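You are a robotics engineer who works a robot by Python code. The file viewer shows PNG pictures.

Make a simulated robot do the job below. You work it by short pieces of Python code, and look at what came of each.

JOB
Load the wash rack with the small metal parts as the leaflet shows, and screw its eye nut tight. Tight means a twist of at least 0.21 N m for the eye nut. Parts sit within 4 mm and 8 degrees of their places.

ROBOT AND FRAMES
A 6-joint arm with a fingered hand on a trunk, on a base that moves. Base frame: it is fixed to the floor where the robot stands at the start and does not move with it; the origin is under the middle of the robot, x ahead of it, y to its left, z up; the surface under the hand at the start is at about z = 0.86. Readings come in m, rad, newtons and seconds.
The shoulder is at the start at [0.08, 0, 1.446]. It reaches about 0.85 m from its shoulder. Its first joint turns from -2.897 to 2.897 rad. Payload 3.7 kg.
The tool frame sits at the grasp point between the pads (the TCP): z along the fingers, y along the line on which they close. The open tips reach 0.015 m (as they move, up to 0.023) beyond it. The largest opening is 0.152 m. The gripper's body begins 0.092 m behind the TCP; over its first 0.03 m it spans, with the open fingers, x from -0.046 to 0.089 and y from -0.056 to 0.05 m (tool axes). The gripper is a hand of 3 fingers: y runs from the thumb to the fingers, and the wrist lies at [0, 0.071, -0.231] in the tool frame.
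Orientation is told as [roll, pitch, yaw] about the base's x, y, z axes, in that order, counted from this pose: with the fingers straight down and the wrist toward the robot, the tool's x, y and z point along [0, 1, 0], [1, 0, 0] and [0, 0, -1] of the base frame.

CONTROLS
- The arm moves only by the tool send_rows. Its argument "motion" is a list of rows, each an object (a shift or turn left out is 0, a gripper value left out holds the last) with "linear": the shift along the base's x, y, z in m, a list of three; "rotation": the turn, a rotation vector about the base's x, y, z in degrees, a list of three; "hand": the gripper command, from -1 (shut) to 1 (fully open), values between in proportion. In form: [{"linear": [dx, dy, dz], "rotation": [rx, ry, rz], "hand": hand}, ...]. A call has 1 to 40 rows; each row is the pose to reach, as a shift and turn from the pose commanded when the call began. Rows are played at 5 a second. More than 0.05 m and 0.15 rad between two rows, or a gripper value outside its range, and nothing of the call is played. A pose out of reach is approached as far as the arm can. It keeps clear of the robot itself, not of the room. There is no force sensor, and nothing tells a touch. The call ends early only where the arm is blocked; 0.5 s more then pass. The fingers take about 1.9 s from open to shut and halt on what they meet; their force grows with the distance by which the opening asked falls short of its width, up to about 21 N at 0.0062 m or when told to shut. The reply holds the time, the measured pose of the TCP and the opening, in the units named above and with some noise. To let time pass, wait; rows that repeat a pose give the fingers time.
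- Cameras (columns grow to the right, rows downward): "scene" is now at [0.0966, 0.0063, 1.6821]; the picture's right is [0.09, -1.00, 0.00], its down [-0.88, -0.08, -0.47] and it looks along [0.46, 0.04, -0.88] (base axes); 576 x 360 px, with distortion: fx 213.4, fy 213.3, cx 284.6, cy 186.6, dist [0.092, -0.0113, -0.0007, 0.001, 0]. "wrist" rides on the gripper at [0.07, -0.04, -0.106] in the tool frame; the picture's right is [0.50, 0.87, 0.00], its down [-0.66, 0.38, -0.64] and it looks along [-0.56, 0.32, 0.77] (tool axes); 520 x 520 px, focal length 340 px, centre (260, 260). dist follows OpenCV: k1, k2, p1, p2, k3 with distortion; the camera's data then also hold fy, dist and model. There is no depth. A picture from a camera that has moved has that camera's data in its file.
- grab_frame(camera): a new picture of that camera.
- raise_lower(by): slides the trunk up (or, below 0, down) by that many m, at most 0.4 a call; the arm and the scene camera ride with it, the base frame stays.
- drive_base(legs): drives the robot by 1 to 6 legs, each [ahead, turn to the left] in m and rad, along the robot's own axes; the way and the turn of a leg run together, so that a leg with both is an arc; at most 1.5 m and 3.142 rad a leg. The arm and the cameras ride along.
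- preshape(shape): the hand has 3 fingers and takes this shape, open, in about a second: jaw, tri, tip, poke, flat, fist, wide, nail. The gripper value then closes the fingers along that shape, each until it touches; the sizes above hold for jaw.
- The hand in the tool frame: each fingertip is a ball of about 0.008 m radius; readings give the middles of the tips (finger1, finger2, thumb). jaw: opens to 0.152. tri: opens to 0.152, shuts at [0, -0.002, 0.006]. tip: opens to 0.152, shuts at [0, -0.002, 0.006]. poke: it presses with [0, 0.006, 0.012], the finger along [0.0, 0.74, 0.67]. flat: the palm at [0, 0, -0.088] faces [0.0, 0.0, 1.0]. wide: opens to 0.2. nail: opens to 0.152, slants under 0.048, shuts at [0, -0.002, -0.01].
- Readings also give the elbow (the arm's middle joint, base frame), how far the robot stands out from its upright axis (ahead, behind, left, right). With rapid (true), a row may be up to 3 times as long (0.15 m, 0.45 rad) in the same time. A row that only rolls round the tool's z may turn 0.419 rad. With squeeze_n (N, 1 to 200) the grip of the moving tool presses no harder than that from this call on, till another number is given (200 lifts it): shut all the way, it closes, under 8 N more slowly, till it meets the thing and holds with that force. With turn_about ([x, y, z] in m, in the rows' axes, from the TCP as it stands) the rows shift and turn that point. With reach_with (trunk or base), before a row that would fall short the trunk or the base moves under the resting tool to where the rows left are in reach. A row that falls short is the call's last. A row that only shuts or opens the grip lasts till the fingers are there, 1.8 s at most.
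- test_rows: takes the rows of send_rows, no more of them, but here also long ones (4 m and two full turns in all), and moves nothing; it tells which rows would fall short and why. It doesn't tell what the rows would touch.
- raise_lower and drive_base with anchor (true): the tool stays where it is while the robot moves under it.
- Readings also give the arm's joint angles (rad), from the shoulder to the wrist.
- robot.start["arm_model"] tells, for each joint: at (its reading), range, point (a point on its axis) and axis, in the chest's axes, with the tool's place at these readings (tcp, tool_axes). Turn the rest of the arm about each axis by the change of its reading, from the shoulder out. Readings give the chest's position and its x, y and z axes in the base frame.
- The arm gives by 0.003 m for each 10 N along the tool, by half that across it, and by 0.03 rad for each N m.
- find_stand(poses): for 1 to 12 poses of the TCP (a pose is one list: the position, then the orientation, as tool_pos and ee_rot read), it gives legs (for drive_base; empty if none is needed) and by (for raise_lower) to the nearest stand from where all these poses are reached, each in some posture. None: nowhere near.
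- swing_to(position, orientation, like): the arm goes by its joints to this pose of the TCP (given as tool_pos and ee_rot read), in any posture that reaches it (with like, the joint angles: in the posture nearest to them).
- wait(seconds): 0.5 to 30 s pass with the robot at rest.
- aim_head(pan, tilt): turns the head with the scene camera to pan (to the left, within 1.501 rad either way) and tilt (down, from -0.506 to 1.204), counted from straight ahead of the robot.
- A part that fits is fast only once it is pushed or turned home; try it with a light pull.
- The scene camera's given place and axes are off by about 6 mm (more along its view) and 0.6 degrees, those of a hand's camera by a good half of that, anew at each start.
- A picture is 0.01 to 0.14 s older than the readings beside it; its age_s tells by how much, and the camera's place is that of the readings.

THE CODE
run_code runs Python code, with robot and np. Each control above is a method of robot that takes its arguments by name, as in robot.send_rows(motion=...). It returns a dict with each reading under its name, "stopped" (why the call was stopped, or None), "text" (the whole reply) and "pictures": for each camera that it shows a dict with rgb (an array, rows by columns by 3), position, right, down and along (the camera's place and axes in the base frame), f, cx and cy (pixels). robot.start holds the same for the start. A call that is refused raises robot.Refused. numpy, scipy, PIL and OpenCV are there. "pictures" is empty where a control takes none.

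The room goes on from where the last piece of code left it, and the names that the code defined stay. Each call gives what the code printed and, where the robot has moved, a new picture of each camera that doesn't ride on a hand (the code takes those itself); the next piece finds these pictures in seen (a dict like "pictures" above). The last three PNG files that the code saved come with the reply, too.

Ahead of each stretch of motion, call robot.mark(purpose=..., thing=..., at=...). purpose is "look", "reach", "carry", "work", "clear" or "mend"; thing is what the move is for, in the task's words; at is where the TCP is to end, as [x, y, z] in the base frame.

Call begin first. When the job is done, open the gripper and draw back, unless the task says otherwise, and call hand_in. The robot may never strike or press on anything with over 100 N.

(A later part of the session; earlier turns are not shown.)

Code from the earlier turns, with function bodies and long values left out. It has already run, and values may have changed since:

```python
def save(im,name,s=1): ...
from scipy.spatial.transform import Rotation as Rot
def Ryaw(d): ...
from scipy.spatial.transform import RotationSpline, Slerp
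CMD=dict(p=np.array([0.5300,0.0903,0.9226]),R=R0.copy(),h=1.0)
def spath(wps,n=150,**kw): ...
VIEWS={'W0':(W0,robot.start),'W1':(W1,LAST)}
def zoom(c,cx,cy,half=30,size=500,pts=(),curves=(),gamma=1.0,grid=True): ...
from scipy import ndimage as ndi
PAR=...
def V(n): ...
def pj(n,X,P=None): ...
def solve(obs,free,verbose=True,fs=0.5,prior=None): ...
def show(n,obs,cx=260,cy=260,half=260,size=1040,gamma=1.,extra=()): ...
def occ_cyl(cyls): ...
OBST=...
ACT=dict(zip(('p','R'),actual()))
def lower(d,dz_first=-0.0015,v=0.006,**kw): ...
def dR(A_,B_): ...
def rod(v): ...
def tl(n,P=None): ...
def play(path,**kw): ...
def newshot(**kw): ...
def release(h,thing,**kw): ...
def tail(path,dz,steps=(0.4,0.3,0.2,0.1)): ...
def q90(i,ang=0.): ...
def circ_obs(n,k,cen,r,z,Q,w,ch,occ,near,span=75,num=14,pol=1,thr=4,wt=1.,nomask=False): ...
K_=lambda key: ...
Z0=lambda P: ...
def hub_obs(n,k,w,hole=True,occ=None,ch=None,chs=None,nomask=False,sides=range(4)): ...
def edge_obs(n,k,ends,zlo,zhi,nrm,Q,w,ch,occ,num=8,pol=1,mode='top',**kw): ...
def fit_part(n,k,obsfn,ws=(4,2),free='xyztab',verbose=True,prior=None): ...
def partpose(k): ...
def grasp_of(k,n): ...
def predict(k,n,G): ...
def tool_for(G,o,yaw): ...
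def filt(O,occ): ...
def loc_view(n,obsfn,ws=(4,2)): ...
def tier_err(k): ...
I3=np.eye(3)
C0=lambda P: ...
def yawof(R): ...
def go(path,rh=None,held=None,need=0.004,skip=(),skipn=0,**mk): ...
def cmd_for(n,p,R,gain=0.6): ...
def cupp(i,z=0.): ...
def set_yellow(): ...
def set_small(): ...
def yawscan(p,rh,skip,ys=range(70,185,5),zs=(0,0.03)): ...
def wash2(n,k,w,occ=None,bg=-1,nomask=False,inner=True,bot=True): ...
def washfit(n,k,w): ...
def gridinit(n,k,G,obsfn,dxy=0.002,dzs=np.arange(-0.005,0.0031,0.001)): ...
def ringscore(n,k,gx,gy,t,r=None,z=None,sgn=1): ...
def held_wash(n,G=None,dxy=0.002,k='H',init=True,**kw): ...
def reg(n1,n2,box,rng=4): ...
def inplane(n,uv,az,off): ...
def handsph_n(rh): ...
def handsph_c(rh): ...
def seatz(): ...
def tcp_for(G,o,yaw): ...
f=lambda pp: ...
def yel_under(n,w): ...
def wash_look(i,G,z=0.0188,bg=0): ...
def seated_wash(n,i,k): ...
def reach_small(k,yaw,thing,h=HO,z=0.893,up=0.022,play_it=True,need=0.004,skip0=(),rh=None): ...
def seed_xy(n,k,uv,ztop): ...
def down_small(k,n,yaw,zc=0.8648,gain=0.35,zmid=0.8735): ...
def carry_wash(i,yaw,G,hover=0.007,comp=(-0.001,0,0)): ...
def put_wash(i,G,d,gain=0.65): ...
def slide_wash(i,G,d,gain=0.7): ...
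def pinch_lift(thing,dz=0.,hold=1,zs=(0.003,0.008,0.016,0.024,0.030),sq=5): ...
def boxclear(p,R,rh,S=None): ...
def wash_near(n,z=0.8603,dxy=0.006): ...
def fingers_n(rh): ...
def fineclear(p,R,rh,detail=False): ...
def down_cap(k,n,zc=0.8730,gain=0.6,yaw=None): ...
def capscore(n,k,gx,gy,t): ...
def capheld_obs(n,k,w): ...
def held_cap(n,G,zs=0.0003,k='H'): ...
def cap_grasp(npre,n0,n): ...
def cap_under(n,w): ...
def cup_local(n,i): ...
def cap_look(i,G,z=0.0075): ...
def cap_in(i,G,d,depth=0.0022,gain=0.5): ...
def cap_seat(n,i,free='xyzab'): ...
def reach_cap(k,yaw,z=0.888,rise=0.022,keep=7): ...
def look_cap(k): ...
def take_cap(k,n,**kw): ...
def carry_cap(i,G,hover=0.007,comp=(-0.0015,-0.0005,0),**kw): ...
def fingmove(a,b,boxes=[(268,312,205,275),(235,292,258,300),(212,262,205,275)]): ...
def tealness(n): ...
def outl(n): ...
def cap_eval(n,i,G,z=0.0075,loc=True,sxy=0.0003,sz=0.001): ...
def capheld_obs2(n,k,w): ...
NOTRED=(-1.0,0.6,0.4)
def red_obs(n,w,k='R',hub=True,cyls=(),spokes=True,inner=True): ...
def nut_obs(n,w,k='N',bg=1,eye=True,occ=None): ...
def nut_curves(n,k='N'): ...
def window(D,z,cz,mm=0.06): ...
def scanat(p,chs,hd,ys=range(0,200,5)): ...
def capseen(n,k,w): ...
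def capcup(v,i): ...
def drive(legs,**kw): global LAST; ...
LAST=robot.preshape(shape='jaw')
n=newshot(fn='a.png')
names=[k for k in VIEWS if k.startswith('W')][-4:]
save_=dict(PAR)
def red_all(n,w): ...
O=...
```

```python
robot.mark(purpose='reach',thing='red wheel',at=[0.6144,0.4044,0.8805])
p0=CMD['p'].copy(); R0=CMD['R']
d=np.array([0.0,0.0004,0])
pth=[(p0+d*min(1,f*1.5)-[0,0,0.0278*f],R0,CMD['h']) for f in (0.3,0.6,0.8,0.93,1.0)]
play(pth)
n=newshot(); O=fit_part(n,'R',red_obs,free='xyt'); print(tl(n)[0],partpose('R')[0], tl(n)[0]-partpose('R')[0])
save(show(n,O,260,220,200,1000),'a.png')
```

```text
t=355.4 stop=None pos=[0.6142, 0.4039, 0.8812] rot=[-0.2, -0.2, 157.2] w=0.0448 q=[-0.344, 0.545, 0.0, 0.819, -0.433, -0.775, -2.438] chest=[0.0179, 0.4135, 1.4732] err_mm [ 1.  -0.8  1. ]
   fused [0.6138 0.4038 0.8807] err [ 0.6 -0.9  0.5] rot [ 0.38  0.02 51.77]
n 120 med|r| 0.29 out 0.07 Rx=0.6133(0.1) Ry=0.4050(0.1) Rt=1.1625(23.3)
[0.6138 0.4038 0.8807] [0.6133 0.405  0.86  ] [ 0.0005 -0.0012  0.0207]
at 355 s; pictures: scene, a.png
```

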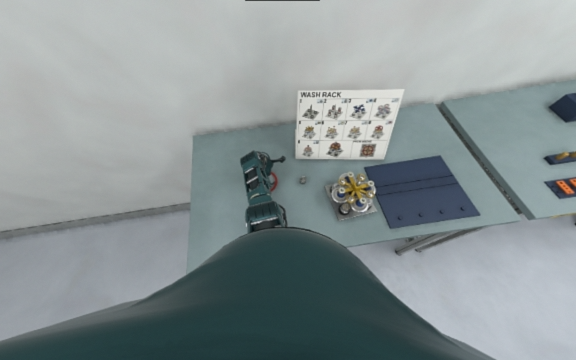

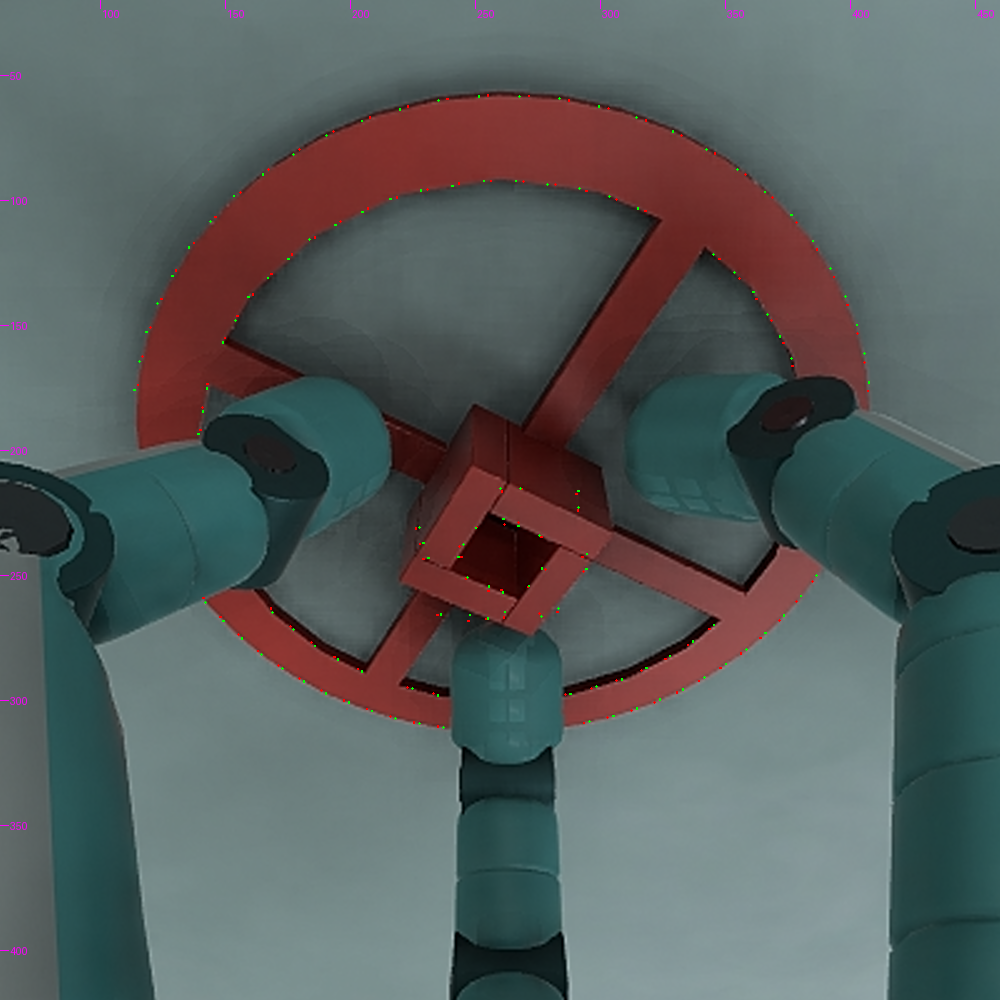

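```python
import types
users={}
for k,v in list(globals().items()):
    if isinstance(v,types.FunctionType):
        def names(c):
            s=set(c.co_names)
            for x in c.co_consts:
                if isinstance(x,types.CodeType): s|=names(x)
            return s
        for nm in names(v.__code__):
            if nm in globals() and not isinstance(globals()[nm],(types.FunctionType,types.ModuleType,type)): users.setdefault(nm,[]).append(k)
print({k:v[:6] for k,v in users.items()})
```

```text
{'T': ['CR', 'ray', 'fk', 'R2rpy', 'ik', 'aik'], 'robot': ['grab', 'check', 'actual', '_play', 'release', 'trunk'], 'AM': ['fk'], 'JA': ['fk', 'aik'], 'q_at': ['fk', 'aik'], 'JP': ['fk'], 'R0': ['rpy2R', 'R2rpy', 'score', 'plan'], 'r_': ['ik', 'topath', 'jpath', 'spath', 'rayw', 'solve'], 'x': ['ik', 'minimize', 'solve'], 'JR': ['ik', 'aik'], 'IDX': ['ik'], 'CAM_p': ['camat', 'toolof', 'cam'], 'CAM_R': ['camat', 'toolof', 'cam'], 'q0': ['scan', 'score'], 'aU': ['aik'], 'L1': ['aik'], 'L2': ['aik'], 'az0': ['aik'], 'RT0': ['aik'], 'aF': ['aik'], 'b0': ['aik'], 'WT': ['aik', 'score'], 'SH': ['aik'], 'yaws': ['table'], 'LC': ['LP', 'rectleaf'], 'lc': ['score'], 'ey': ['score'], 'chest': ['score'], 'PP': ['score'], 'ex': ['score'], 'dist': ['score'], 'qv': ['score'], 'ln': ['score'], 'LAST': ['cur_chest', 'cur_hd', 'shot', 'actual', '_play', 'trunk'], 'CMD': ['topath', 'rows_of', 'play', 'spath', 'shot', 'actual'], 'ACT': ['play', 'at', 'grip_valve', 'enter', 'trunk', 'grip_disc'], 'k': ['cr'], 'big': ['cr'], 'VIEWS': ['shot', 'V', 'tips', 'addview', 'held_cap', 'cap_eval'], 'PAR': ['tl', 'cam', 'pj', 'rayw', 'extract', 'solve'], 'VK': ['cam', 'addview', 'vfree'], 'CAMF': ['cam'], '_cc': ['cam'], 'basemask': ['handmask'], 'PRIOR': ['solve', 'addview'], 'SG': ['sock', 'rack_obs',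 'post_obs'], 'LV': ['lrect', 'leaf_pairs'], 'LU': ['lrect', 'leaf_pairs'], 'LS': ['leaf_pairs'], 'a': ['vcirc', 'ringc'], 'OBST': ['clear', 'setvalve', 'over_socket', 'rack_here', 'valvecyls', 'check_disc'], 'HC': ['held_valve', 'valve_err', 'reach_cap'], 'off': ['over_socket'], 'NV': ['newshot'], 'HD': ['mk'], 'd3': ['mk'], 'g': ['mk'], 'NOTBLUE': ['blue_obs', 'disc_err', 'blue_yaw'], 'BIAS': ['cmd_for', 'approach'], 'I3': ['disc_obs', 'wash_obs', 'washbot', 'cap_obs', 'wash2', 'capheld_obs'], 'GD': ['disc_pose'], 'PLACED': ['disc_err', 'check_disc', 'upper_cyls', 'under2'], 'NAIL': ['handsph_c'], '_hsn': ['handsph_c'], 'CAGE': ['to_disc'], 'zc': ['f2to'], 'f2': ['f2to'], 'p0': ['f2to'], 'KS': ['rack_state'], 'NOTYEL': ['yel_obs', 'capcup'], 'GW0': ['held_wash'], '_hs': ['handsph_j'], 'RC': ['reach_small', 'down_small', 'carry_wash', 'reach_cap', 'down_cap', 'carry_cap'], 'HW': ['carry_wash'], 'BOX': ['boxclear'], 'CUPYAW': ['carry_cap'], 'HCAP': ['carry_cap'], 'CAPS': ['cap_under'], 'NOTRED': ['red_obs']}
at 355 s; pictures: none, as the robot has not moved
```

```python
R0=np.array([[0,1,0],[1,0,0],[0,0,-1.]])
print(Ryaw(157.2), CMD['R'])
PAR.update(Rx=0.6144,Ry=0.4044,Rt=1.1797)
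n=newshot(); O=fit_part(n,'R',red_obs,free='xyt'); print(tl(n)[0],partpose('R')[0], tl(n)[0]-partpose('R')[0],np.degrees(dR(tl(n)[1],CMD['R'])))
save(show(n,O,260,220,200,1000),'a.png')
```

```text
[[-0.3875 -0.9219  0.    ]
 [-0.9219  0.3875  0.    ]
 [ 0.      0.     -1.    ]] [[-0.3876 -0.9218  0.    ]
 [-0.9218  0.3876  0.    ]
 [-0.      0.     -1.    ]]
n 175 med|r| 0.23 out 0.03 Rx=0.6143(0.0) Ry=0.4049(0.0) Rt=1.1825(2.3)
[0.6138 0.4038 0.8807] [0.6143 0.4049 0.86  ] [-0.0005 -0.0011  0.0207] [ 0.3308  0.1478 -0.1046]
at 355 s; pictures: a.png
```

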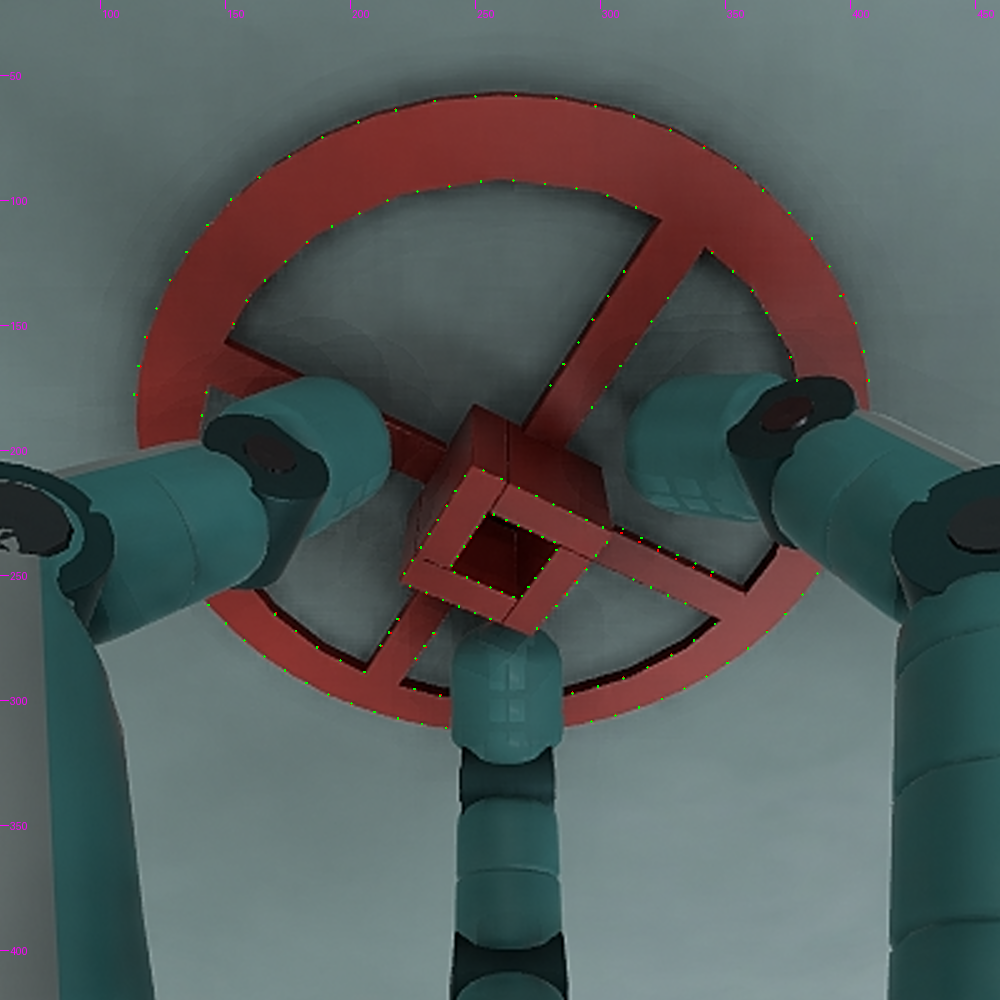

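```python
pc=CMD['p'].copy(); Rc=CMD['R'].copy()
play([(pc,Rc,-1.0)],squeeze_n=12); n0=newshot(); print(LAST['fingertips'])
O=fit_part(n0,'R',red_obs,free='xyt'); G0=grasp_of('R',n0); print('in hand',G0[0])
robot.mark(purpose='carry',thing='red wheel',at=(pc+[0,0,0.035]).tolist())
play([(pc+[0,0,z],Rc,-1.0) for z in (0.003,0.010,0.022,0.035)])
n=newshot(); print(LAST['fingertips'])
predict('R',n,G0); O=fit_part(n,'R',red_obs); G=grasp_of('R',n); print('in hand',G[0],'slip',((G[0]-G0[0])*1e3).round(1),np.degrees(dR(G[1],G0[1])).round(1))
save(show(n,O,260,220,200,1000),'a.png')
```

```text
t=357.1 stop=None pos=[0.6141, 0.4041, 0.8807] rot=[-0.2, -0.3, 157.2] w=0.0267 q=[-0.344, 0.546, 0.0, 0.815, -0.435, -0.771, -2.436] chest=[0.0179, 0.4135, 1.4732] err_mm [ 0.9 -0.6  0.5]
   fused [0.6138 0.4039 0.8803] err [ 0.6 -0.7  0.1] rot [ 0.34  0.18 -0.09]
[[0.0177, 0.0112, 0.006], [-0.0192, 0.0107, 0.0073], [-0.0003, -0.0183, 0.005]]
n 170 med|r| 0.23 out 0.03 Rx=0.6128(0.0) Ry=0.4052(0.0) Rt=1.1722(2.1)
in hand [-0.0007  0.0014  0.0203]
t=358.4 stop=None pos=[0.6144, 0.4042, 0.9156] rot=[-0.2, -0.2, 157.2] w=0.0265 q=[-0.346, 0.504, 0.0, 1.028, -0.375, -0.929, -2.525] chest=[0.018, 0.4136, 1.4732] err_mm [ 1.2 -0.5  0.4]
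   fused [0.6137 0.404  0.9155] err [ 0.4 -0.7  0.3] rot [ 0.3   0.11 -0.04]
[[0.0182, 0.0108, 0.0055], [-0.0192, 0.0107, 0.0073], [-0.0003, -0.0183, 0.005]]
n 166 med|r| 0.21 out 0.04 Rx=0.6129(0.1) Ry=0.4049(0.1) Rz=0.8956(0.1) Rt=1.1757(2.4) Ra=-0.0100(2.0) Rb=-0.0262(2.2)
in hand [-0.0004  0.001   0.0198] slip [ 0.3 -0.4 -0.5] [ 1.5 -0.1 -0.2]
at 358 s; pictures: scene, a.png
```

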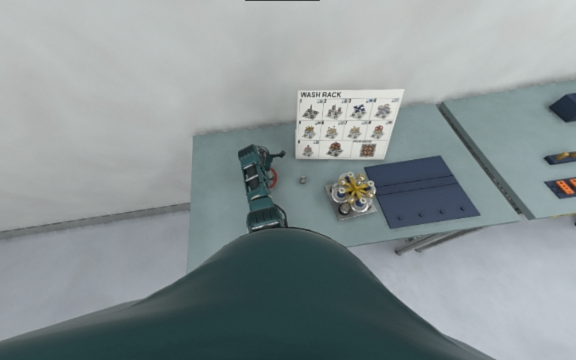

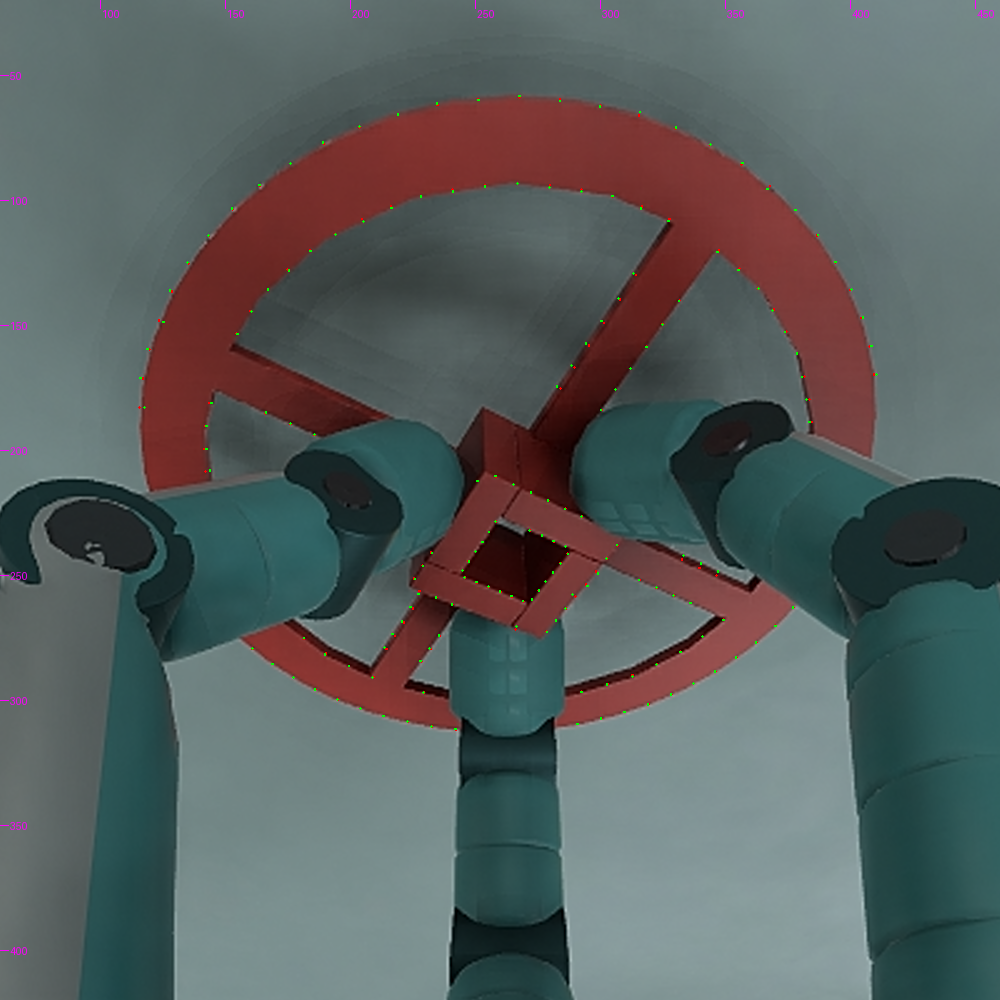

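```python
OBST.pop('wheel',None)
th_=np.linspace(0,2*np.pi,36,endpoint=False)
loc=np.vstack([np.c_[r_*np.cos(th_),r_*np.sin(th_),np.full(36,0.0015)] for r_ in (0.062,0.045,0.03,0.013)])
HELDR=np.c_[G[0]+loc@G[1].T,np.full(len(loc),0.0016)]
pe,Re=tool_for(G,[PAR['rx'],PAR['ry'],1.0265],PAR['ra'])
print(pe,yawof(Re))
pe_c,Re_c=cmd_for(n,pe,Re,gain=0.6); pe_c[0]-=0.0005
pc=CMD['p'].copy(); Rc=CMD['R'].copy()
sl=Slerp([0,1],Rot.from_matrix(np.array([Rc,Re_c])))
wp=[(np.array([0.592,0.350,0.975]),sl(0.17).as_matrix(),-1.),(np.array([0.535,0.215,1.045]),sl(0.58).as_matrix(),-1.),(np.array([0.482,0.09,1.062]),sl(0.93).as_matrix(),-1.),(pe_c+[0,0,0.008],Re_c,-1.)]
path=tail(spath(wp,v=0.034),0.008,(0.55,0.3,0.15))
ok=go(path,rh=0.022,held=HELDR,need=0.005,purpose='carry',thing='red wheel',at=(pe-[0,0,0.04]).tolist())
n=newshot(fn='a.png')
```

```text
[0.464  0.044  1.0463] 94.81344368749839
rows 19 min margin 0.4 max dq 0.12
clear [111, 111, 74, 67, 119, 128, 139, 151, 80, 65, 54, 29, 23, 20, 16, 16, 12, 10, 9] lag min 9.5
t=362.7 stop=None pos=[0.4661, 0.0433, 1.046] rot=[0.1, -1.7, 95.0] w=0.026 q=[0.401, 0.56, 0.0, 1.436, -0.473, -1.511, -2.412] chest=[0.018, 0.4132, 1.4732] err_mm [ 2.9 -1.1 -0.1]
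   fused [0.4652 0.0431 1.0466] err [ 1.9 -1.3  0.4] rot [0.09 0.06 0.09]
at 363 s; pictures: scene, a.png
```

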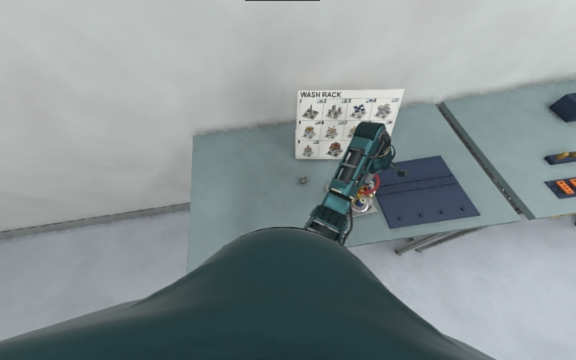

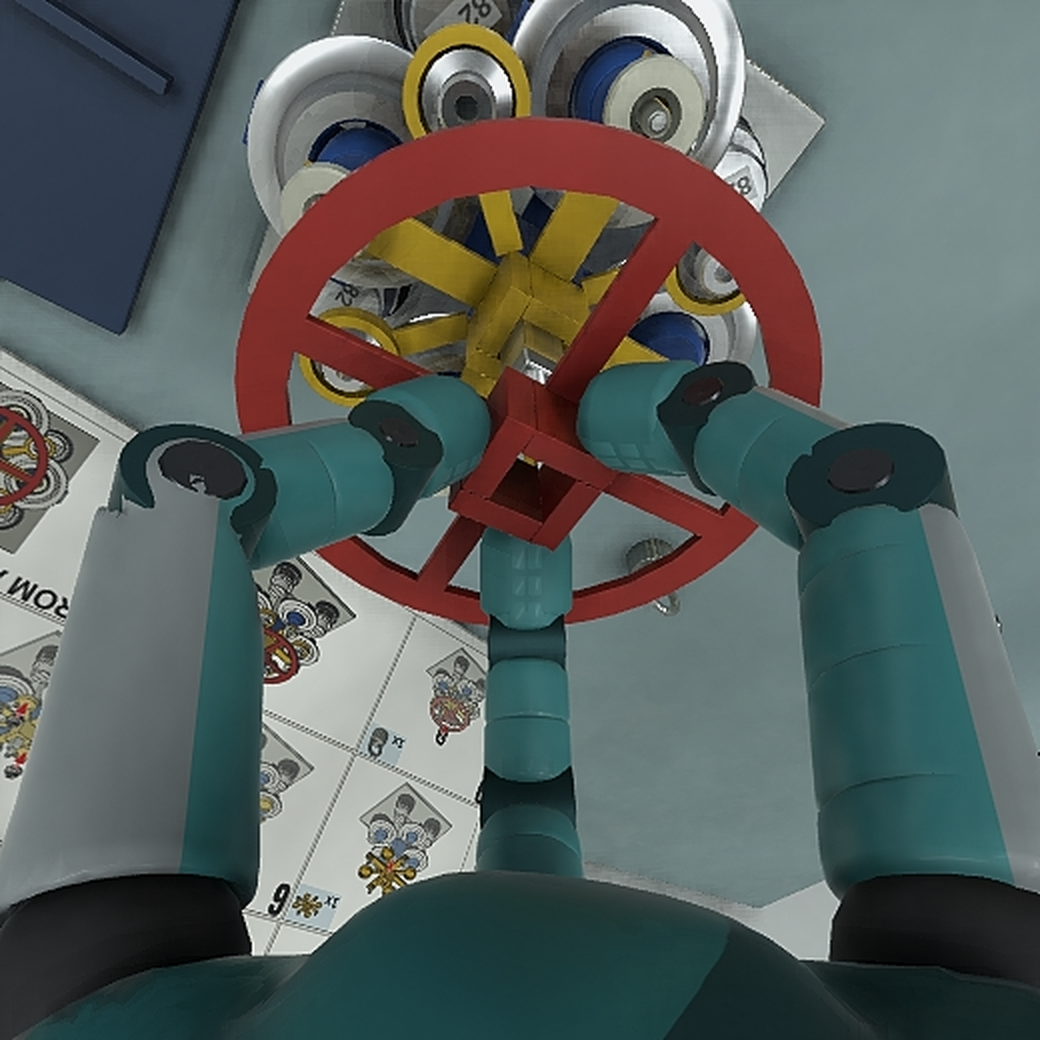

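```python
def redmask(n):
    im=V(n)['rgb'].astype(float); m=(im[...,0]>1.6*im[...,1]+5)&(im[...,0]>1.5*im[...,2]+5)
    return ndi.binary_dilation(ndi.binary_opening(m,iterations=1),iterations=4)
def occ_red():
    cache={}
    def occ(n,X):
        if n not in cache: cache[n]=redmask(n)
        uv=np.clip(pj(n,X),0,519).astype(int); return cache[n][uv[:,1],uv[:,0]]
    return occ
def red_under(n,w): return filt(cap_under(n,w),occ_red())
def red_held(n,w):
    c=partpose('R')[0]; oc=occ_cyl([(c[0],c[1],0.019,c[2],c[2]+PAR['Rhh']+0.001)]); ch=(-1,1.2,-0.2)
    O=[circ_obs(n,'R',C0,K_('RR'),K_('Rth'),I3,w,ch,oc,0,88,36,1),circ_obs(n,'R',C0,K_('Rri'),K_('Rth'),I3,min(w,3),ch,oc,1,85,36,-1),
       circ_obs(n,'R',C0,K_('RR'),K_('Rth'),I3,min(w,2),(1,0,0),oc,1,50,20,0),circ_obs(n,'R',C0,K_('Rri'),K_('Rth'),I3,min(w,2),(1,0,0),oc,0,60,20,1)]
    for i in range(4):
        for s in(1,-1): O.append(edge_obs(n,'R',lambda P,s=s:((0.021,s*P['Rsw']),(0.046,s*P['Rsw'])),Z0,K_('Rth'),(0,s),q90(i),min(w,3),ch,oc,6))
    return O+hub_obs(n,'R',w,ch=(1,0,0))
O1=loc_view(n,red_under); predict('R',n,G); O2=fit_part(n,'R',red_held); G2=grasp_of('R',n); o=tier_err('R')
print('   in hand',G2[0],'slip mm',((G2[0]-G[0])*1e3).round(1),'deg',np.degrees(dR(G2[1],G[1])).round(1))
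save(show(n,O1+O2,260,165,165,1100),'a.png')
```

```text
W163 n 86 med 0.15 corr [ 0.9  0.4  0.3  0.  -0.6  0.2] true-cmd [ 2.8 -0.9  0.7]
n 160 med|r| 0.21 out 0.07 Rx=0.4664(0.1) Ry=0.0454(0.1) Rz=1.0266(0.1) Rt=0.0912(2.6) Ra=0.0117(2.1) Rb=0.0016(2.2)
R offset mm [ 2.08 -0.31] z 1.0266 yaw 0.21 tilt [0.67 0.09]
   in hand [-0.0005  0.0012  0.0202] slip mm [-0.1  0.3  0.4] deg [-0.8 -0.2 -0.1]
at 363 s; pictures: a.png
```

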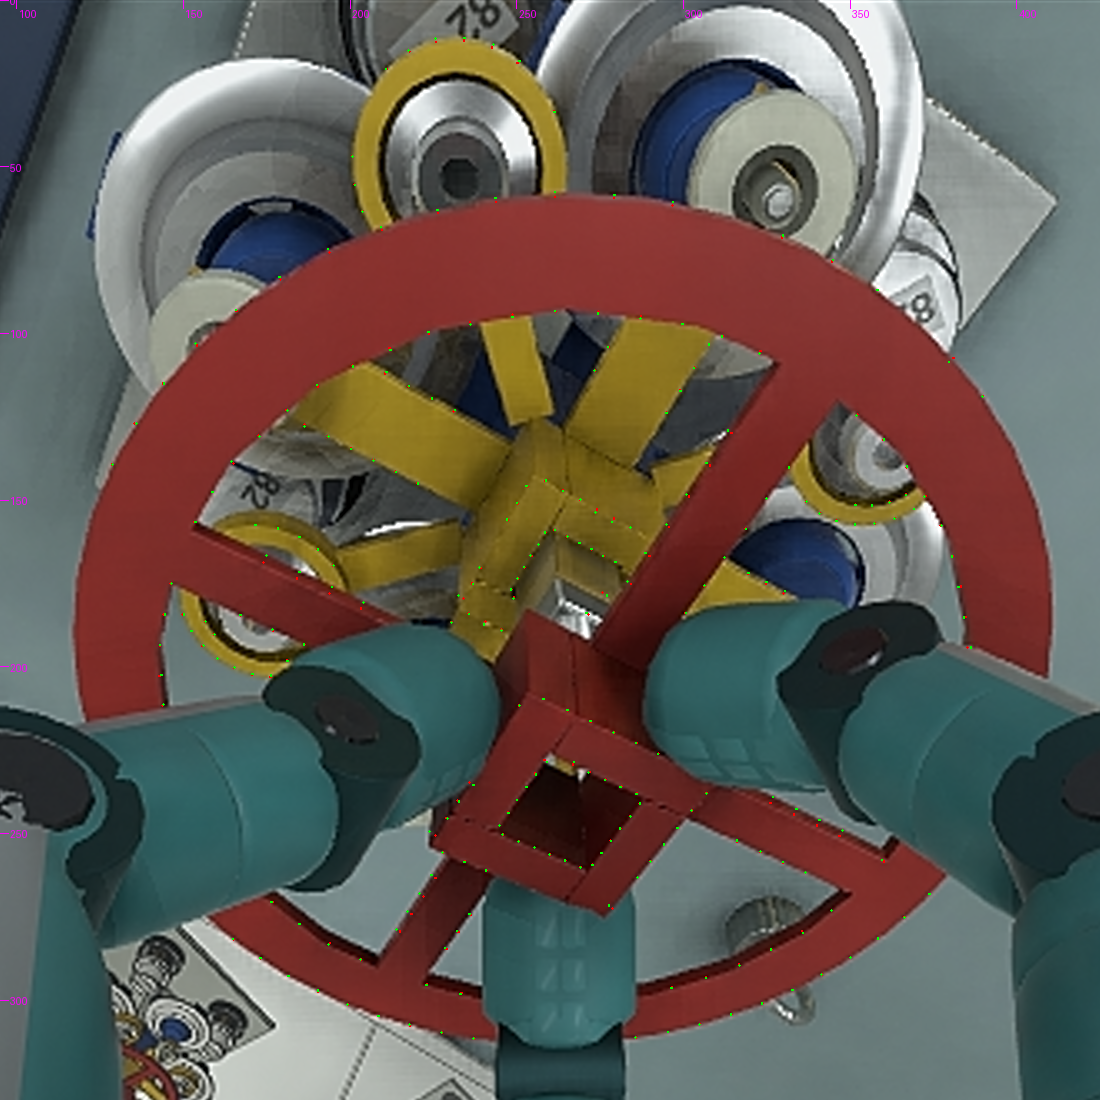

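```python
G=G2
lower([-0.0016,0.0002,-0.0175],dz_first=-0.003,v=0.005)
def red_look():
    global G
    n=newshot(); O1=loc_view(n,red_under); predict('R',n,G); O2=fit_part(n,'R',red_held); G2=grasp_of('R',n); o=tier_err('R')
    print('   in hand',G2[0],'slip mm',((G2[0]-G[0])*1e3).round(1),'deg',np.degrees(dR(G2[1],G[1])).round(1)); G=G2
    save(show(n,O1+O2,260,165,165,1100),'a.png'); return n,o
n,o=red_look()
```

```text
t=364.0 stop=None pos=[0.463, 0.0442, 1.0297] rot=[0.1, -1.7, 95.0] w=0.026 q=[0.403, 0.538, 0.0, 1.41, -0.473, -1.466, -2.391] chest=[0.018, 0.4131, 1.4732] err_mm [ 1.4 -0.4  1.1]
   fused [0.4626 0.0441 1.0293] err [ 1.  -0.6  0.6] rot [0.08 0.   0.11]
W164 n 62 med 0.17 corr [ 0.6  0.5  0.1  0.1 -0.3  0.1] true-cmd [ 1.6 -0.1  0.7]
n 158 med|r| 0.2 out 0.06 Rx=0.4636(0.1) Ry=0.0464(0.1) Rz=1.0091(0.1) Rt=0.0900(2.6) Ra=0.0192(2.1) Rb=0.0017(2.1)
R offset mm [-0.75  0.72] z 1.0091 yaw 0.14 tilt [1.1  0.09]
   in hand [-0.0006  0.0012  0.0203] slip mm [-0. -0.  0.] deg [-0.4  0.   0.1]
at 364 s; pictures: scene, a.png
```

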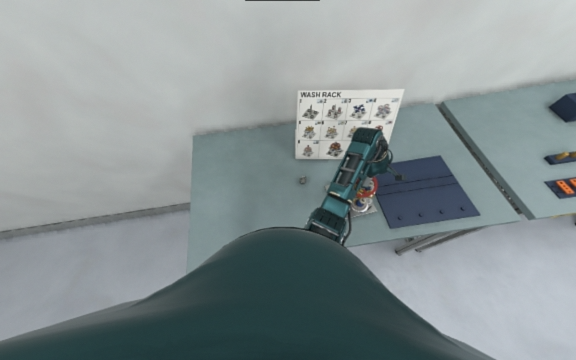

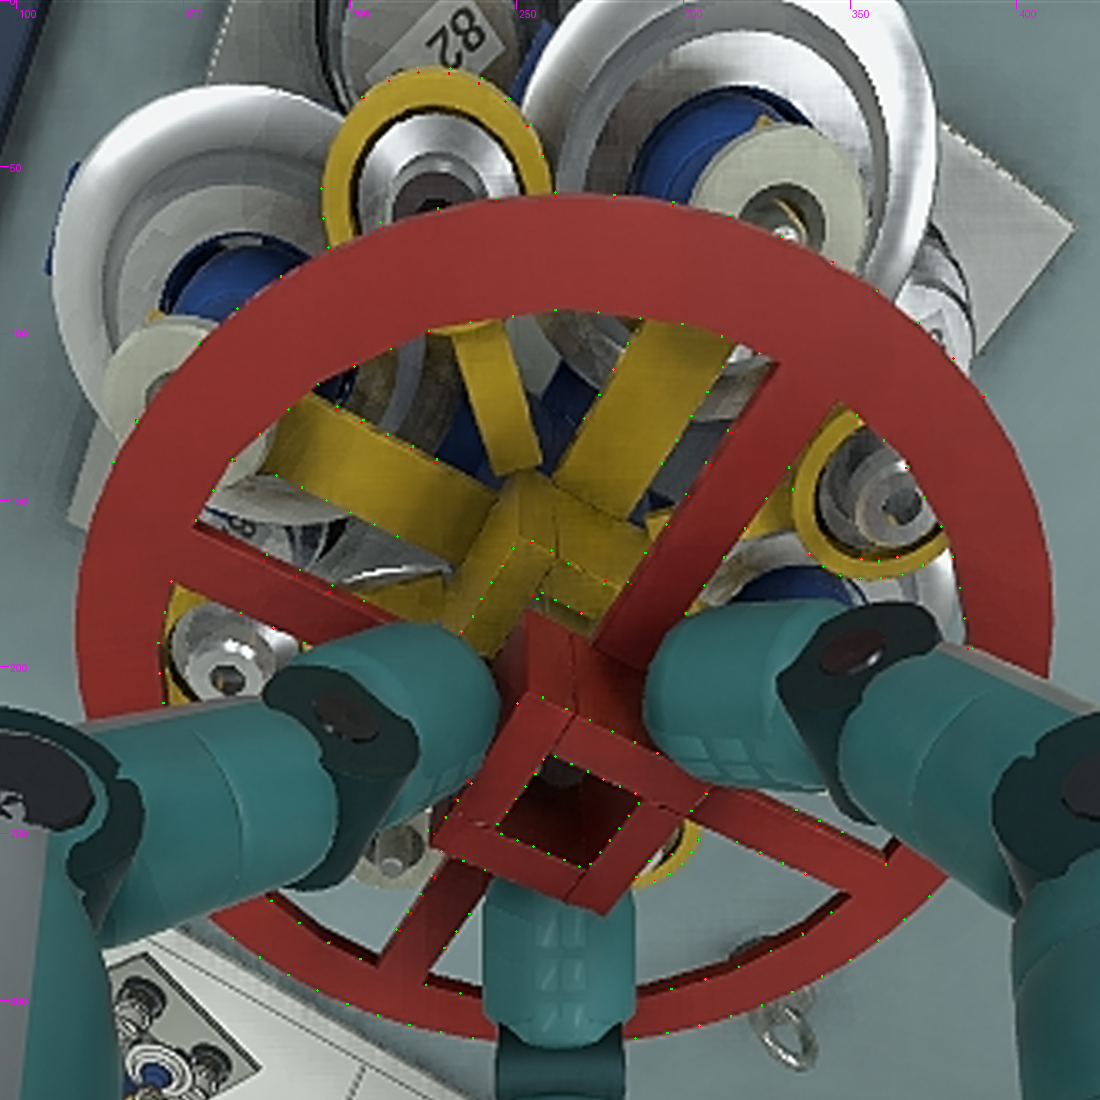

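```python
z0=ACT['p'][2]
lower([0.0003,-0.0003,-0.011],dz_first=-0.001,v=0.003)
print('went',round((z0-ACT['p'][2])*1e3,1))
n,o=red_look()
```

```text
t=365.5 stop=None pos=[0.4649, 0.0432, 1.0192] rot=[0.1, -1.7, 95.1] w=0.0259 q=[0.403, 0.536, 0.0, 1.37, -0.475, -1.431, -2.374] chest=[0.0182, 0.4141, 1.4722] err_mm [ 3.  -1.1  1.6]
   fused [0.464  0.0435 1.0184] err [ 2.1 -0.8  0.8] rot [0.11 0.07 0.18]
went 10.8
W165 n 63 med 0.16 corr [ 0.4  0.3  0.1  0.  -0.1  0.1] true-cmd [ 2.5 -0.5  0.9]
n 158 med|r| 0.19 out 0.07 Rx=0.4646(0.1) Ry=0.0461(0.1) Rz=0.9983(0.1) Rt=0.0915(2.6) Ra=0.0370(2.1) Rb=0.0074(2.1)
R offset mm [0.31 0.41] z 0.9983 yaw 0.22 tilt [2.12 0.42]
   in hand [-0.0004  0.0016  0.0204] slip mm [0.1 0.4 0.1] deg [-1.   0.2 -0. ]
at 365 s; pictures: scene, a.png
```

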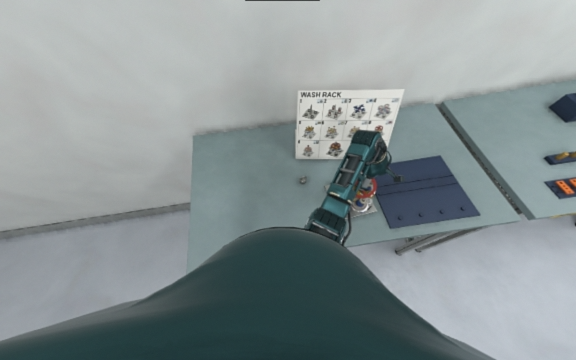

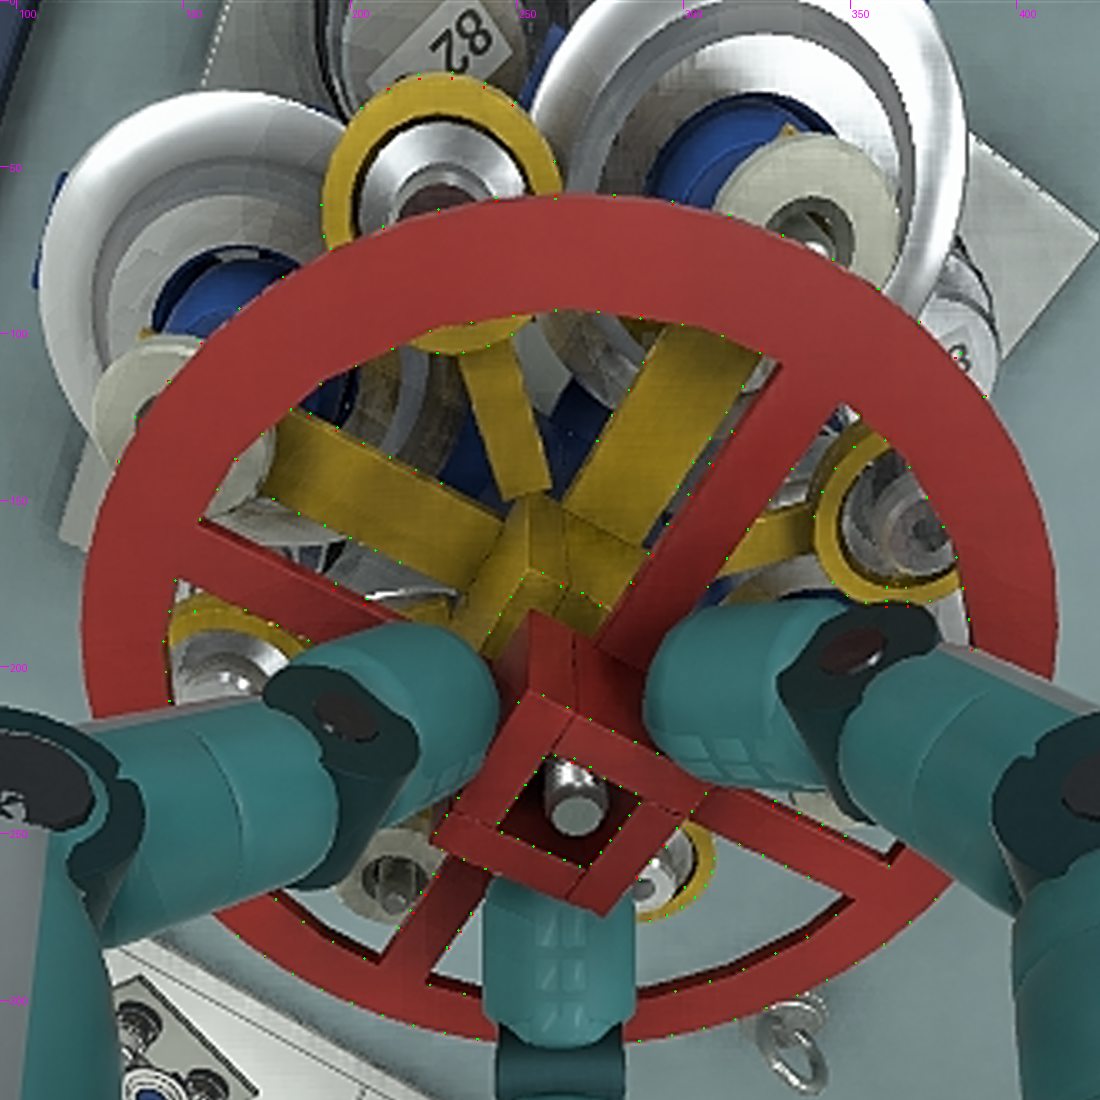

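```python
pc=CMD['p'].copy(); Rc=CMD['R'].copy(); z0=ACT['p'][2]
pth=[]
for f in (0.25,0.5,0.72,0.9,1.0):
    g_=min(1,f*1.6)
    pth.append((pc+np.array([-0.0002,0.0002,0])*g_-[0,0,0.0116*f],rod(np.radians([-1.8*g_,-0.3*g_,-0.1*g_]))@Rc,-1.0))
play(pth); print('went',round((z0-ACT['p'][2])*1e3,1))
n,o=red_look()
```

```text
t=367.0 stop=None pos=[0.4635, 0.0446, 1.0075] rot=[0.0, -0.2, 95.1] w=0.0257 q=[0.393, 0.51, 0.0, 1.368, -0.501, -1.389, -2.346] chest=[0.0184, 0.4136, 1.4722] err_mm [1.8 0.1 1.5]
   fused [0.4634 0.0443 1.0068] err [ 1.7 -0.2  0.8] rot [0.42 0.1  0.23]
went 11.6
W166 n 50 med 0.27 corr [ 0.6  0.6  0.4  0.1 -0.2  0.1] true-cmd [2.3 0.4 1.2]
n 154 med|r| 0.24 out 0.05 Rx=0.4644(0.1) Ry=0.0465(0.1) Rz=0.9869(0.1) Rt=0.0908(2.5) Ra=-0.0002(2.1) Rb=-0.0002(2.2)
R offset mm [0.05 0.79] z 0.9869 yaw 0.18 tilt [-0.01 -0.01]
   in hand [-0.0005  0.0014  0.0204] slip mm [-0.1 -0.2  0. ] deg [ 0.7 -0.1 -0. ]
at 367 s; pictures: scene, a.png
```

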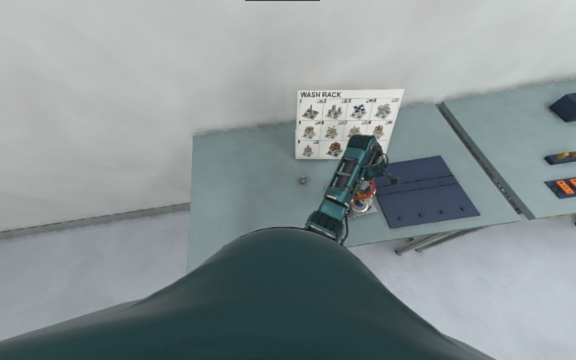

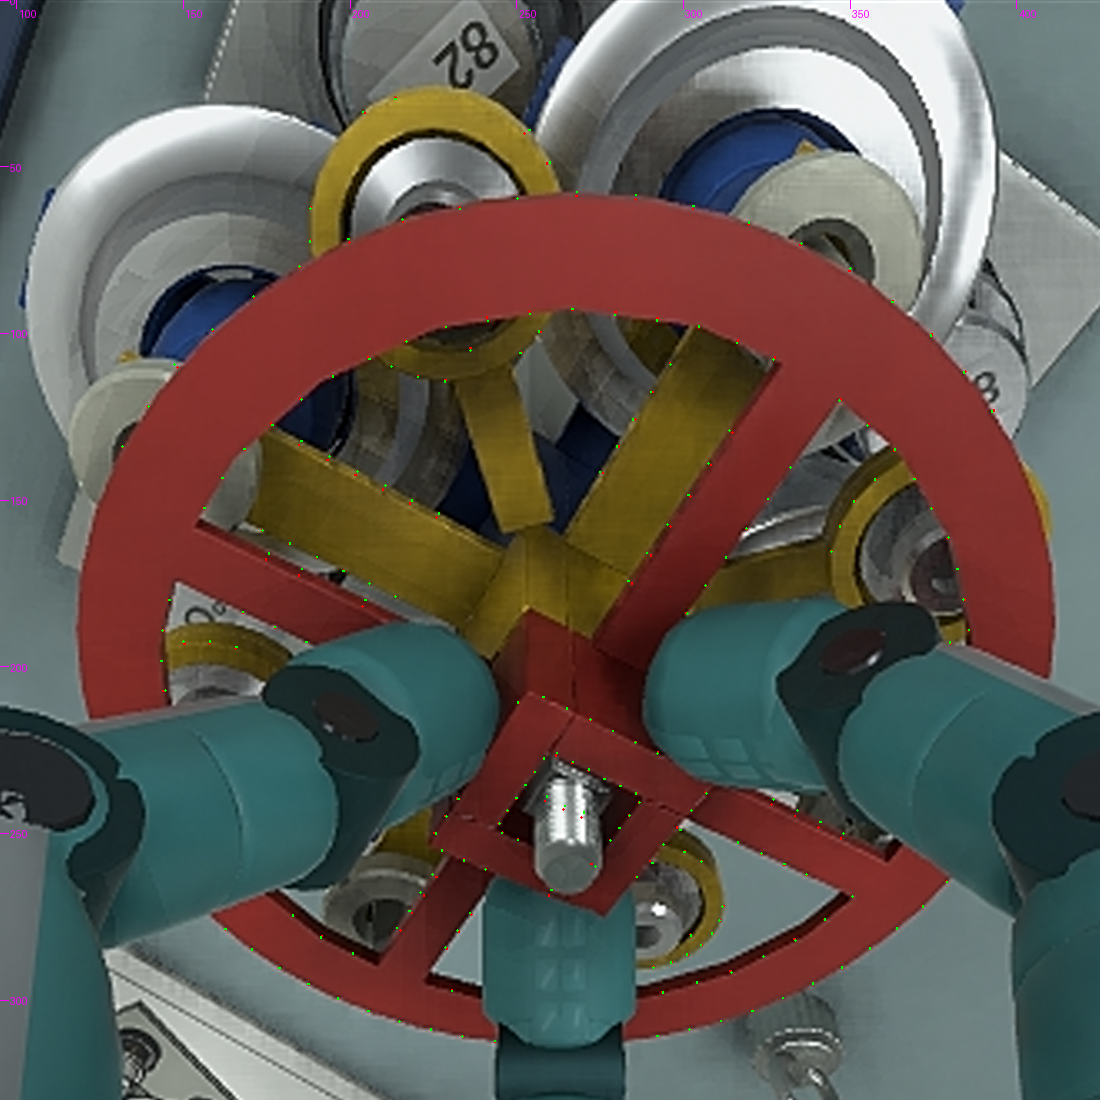

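```python
release(-0.35,'red wheel')
n=newshot(); O1=loc_view(n,red_under); O2=fit_part(n,'R',red_held); o=tier_err('R'); nrel=n
save(show(n,O1+O2,260,165,165,1100),'a.png')
save(zoom(V(n),268,245,40,900),'b.png')
print({k:round(PAR[k],4) for k in PAR if k[0] in 'zbps' and len(k)<=3})
```

```text
t=368.3 stop=None pos=[0.4633, 0.0445, 1.008] rot=[-0.1, -0.2, 95.1] w=0.0501 q=[0.393, 0.508, 0.0, 1.372, -0.501, -1.389, -2.346] chest=[0.0182, 0.4136, 1.4722] err_mm [ 1.6 -0.   2. ]
   fused [0.4632 0.0443 1.0072] err [ 1.5 -0.2  1.2] rot [0.39 0.02 0.24]
W167 n 51 med 0.3 corr [ 0.6  0.7  0.4  0.2 -0.2  0.1] true-cmd [2.1 0.6 1.6]
n 162 med|r| 0.21 out 0.05 Rx=0.4644(0.1) Ry=0.0471(0.1) Rz=0.9858(0.1) Rt=0.0934(2.9) Ra=0.0011(2.0) Rb=-0.0030(2.1)
R offset mm [0.04 1.48] z 0.9858 yaw 0.33 tilt [ 0.06 -0.17]
{'pz': 0.8704, 'ph': 0.0843, 'so': 0.0481, 'b1': 0.0128, 'z1': 0.924, 'b2': 0.006, 'z2': 1.003}
at 368 s; pictures: scene, a.png, b.png
```

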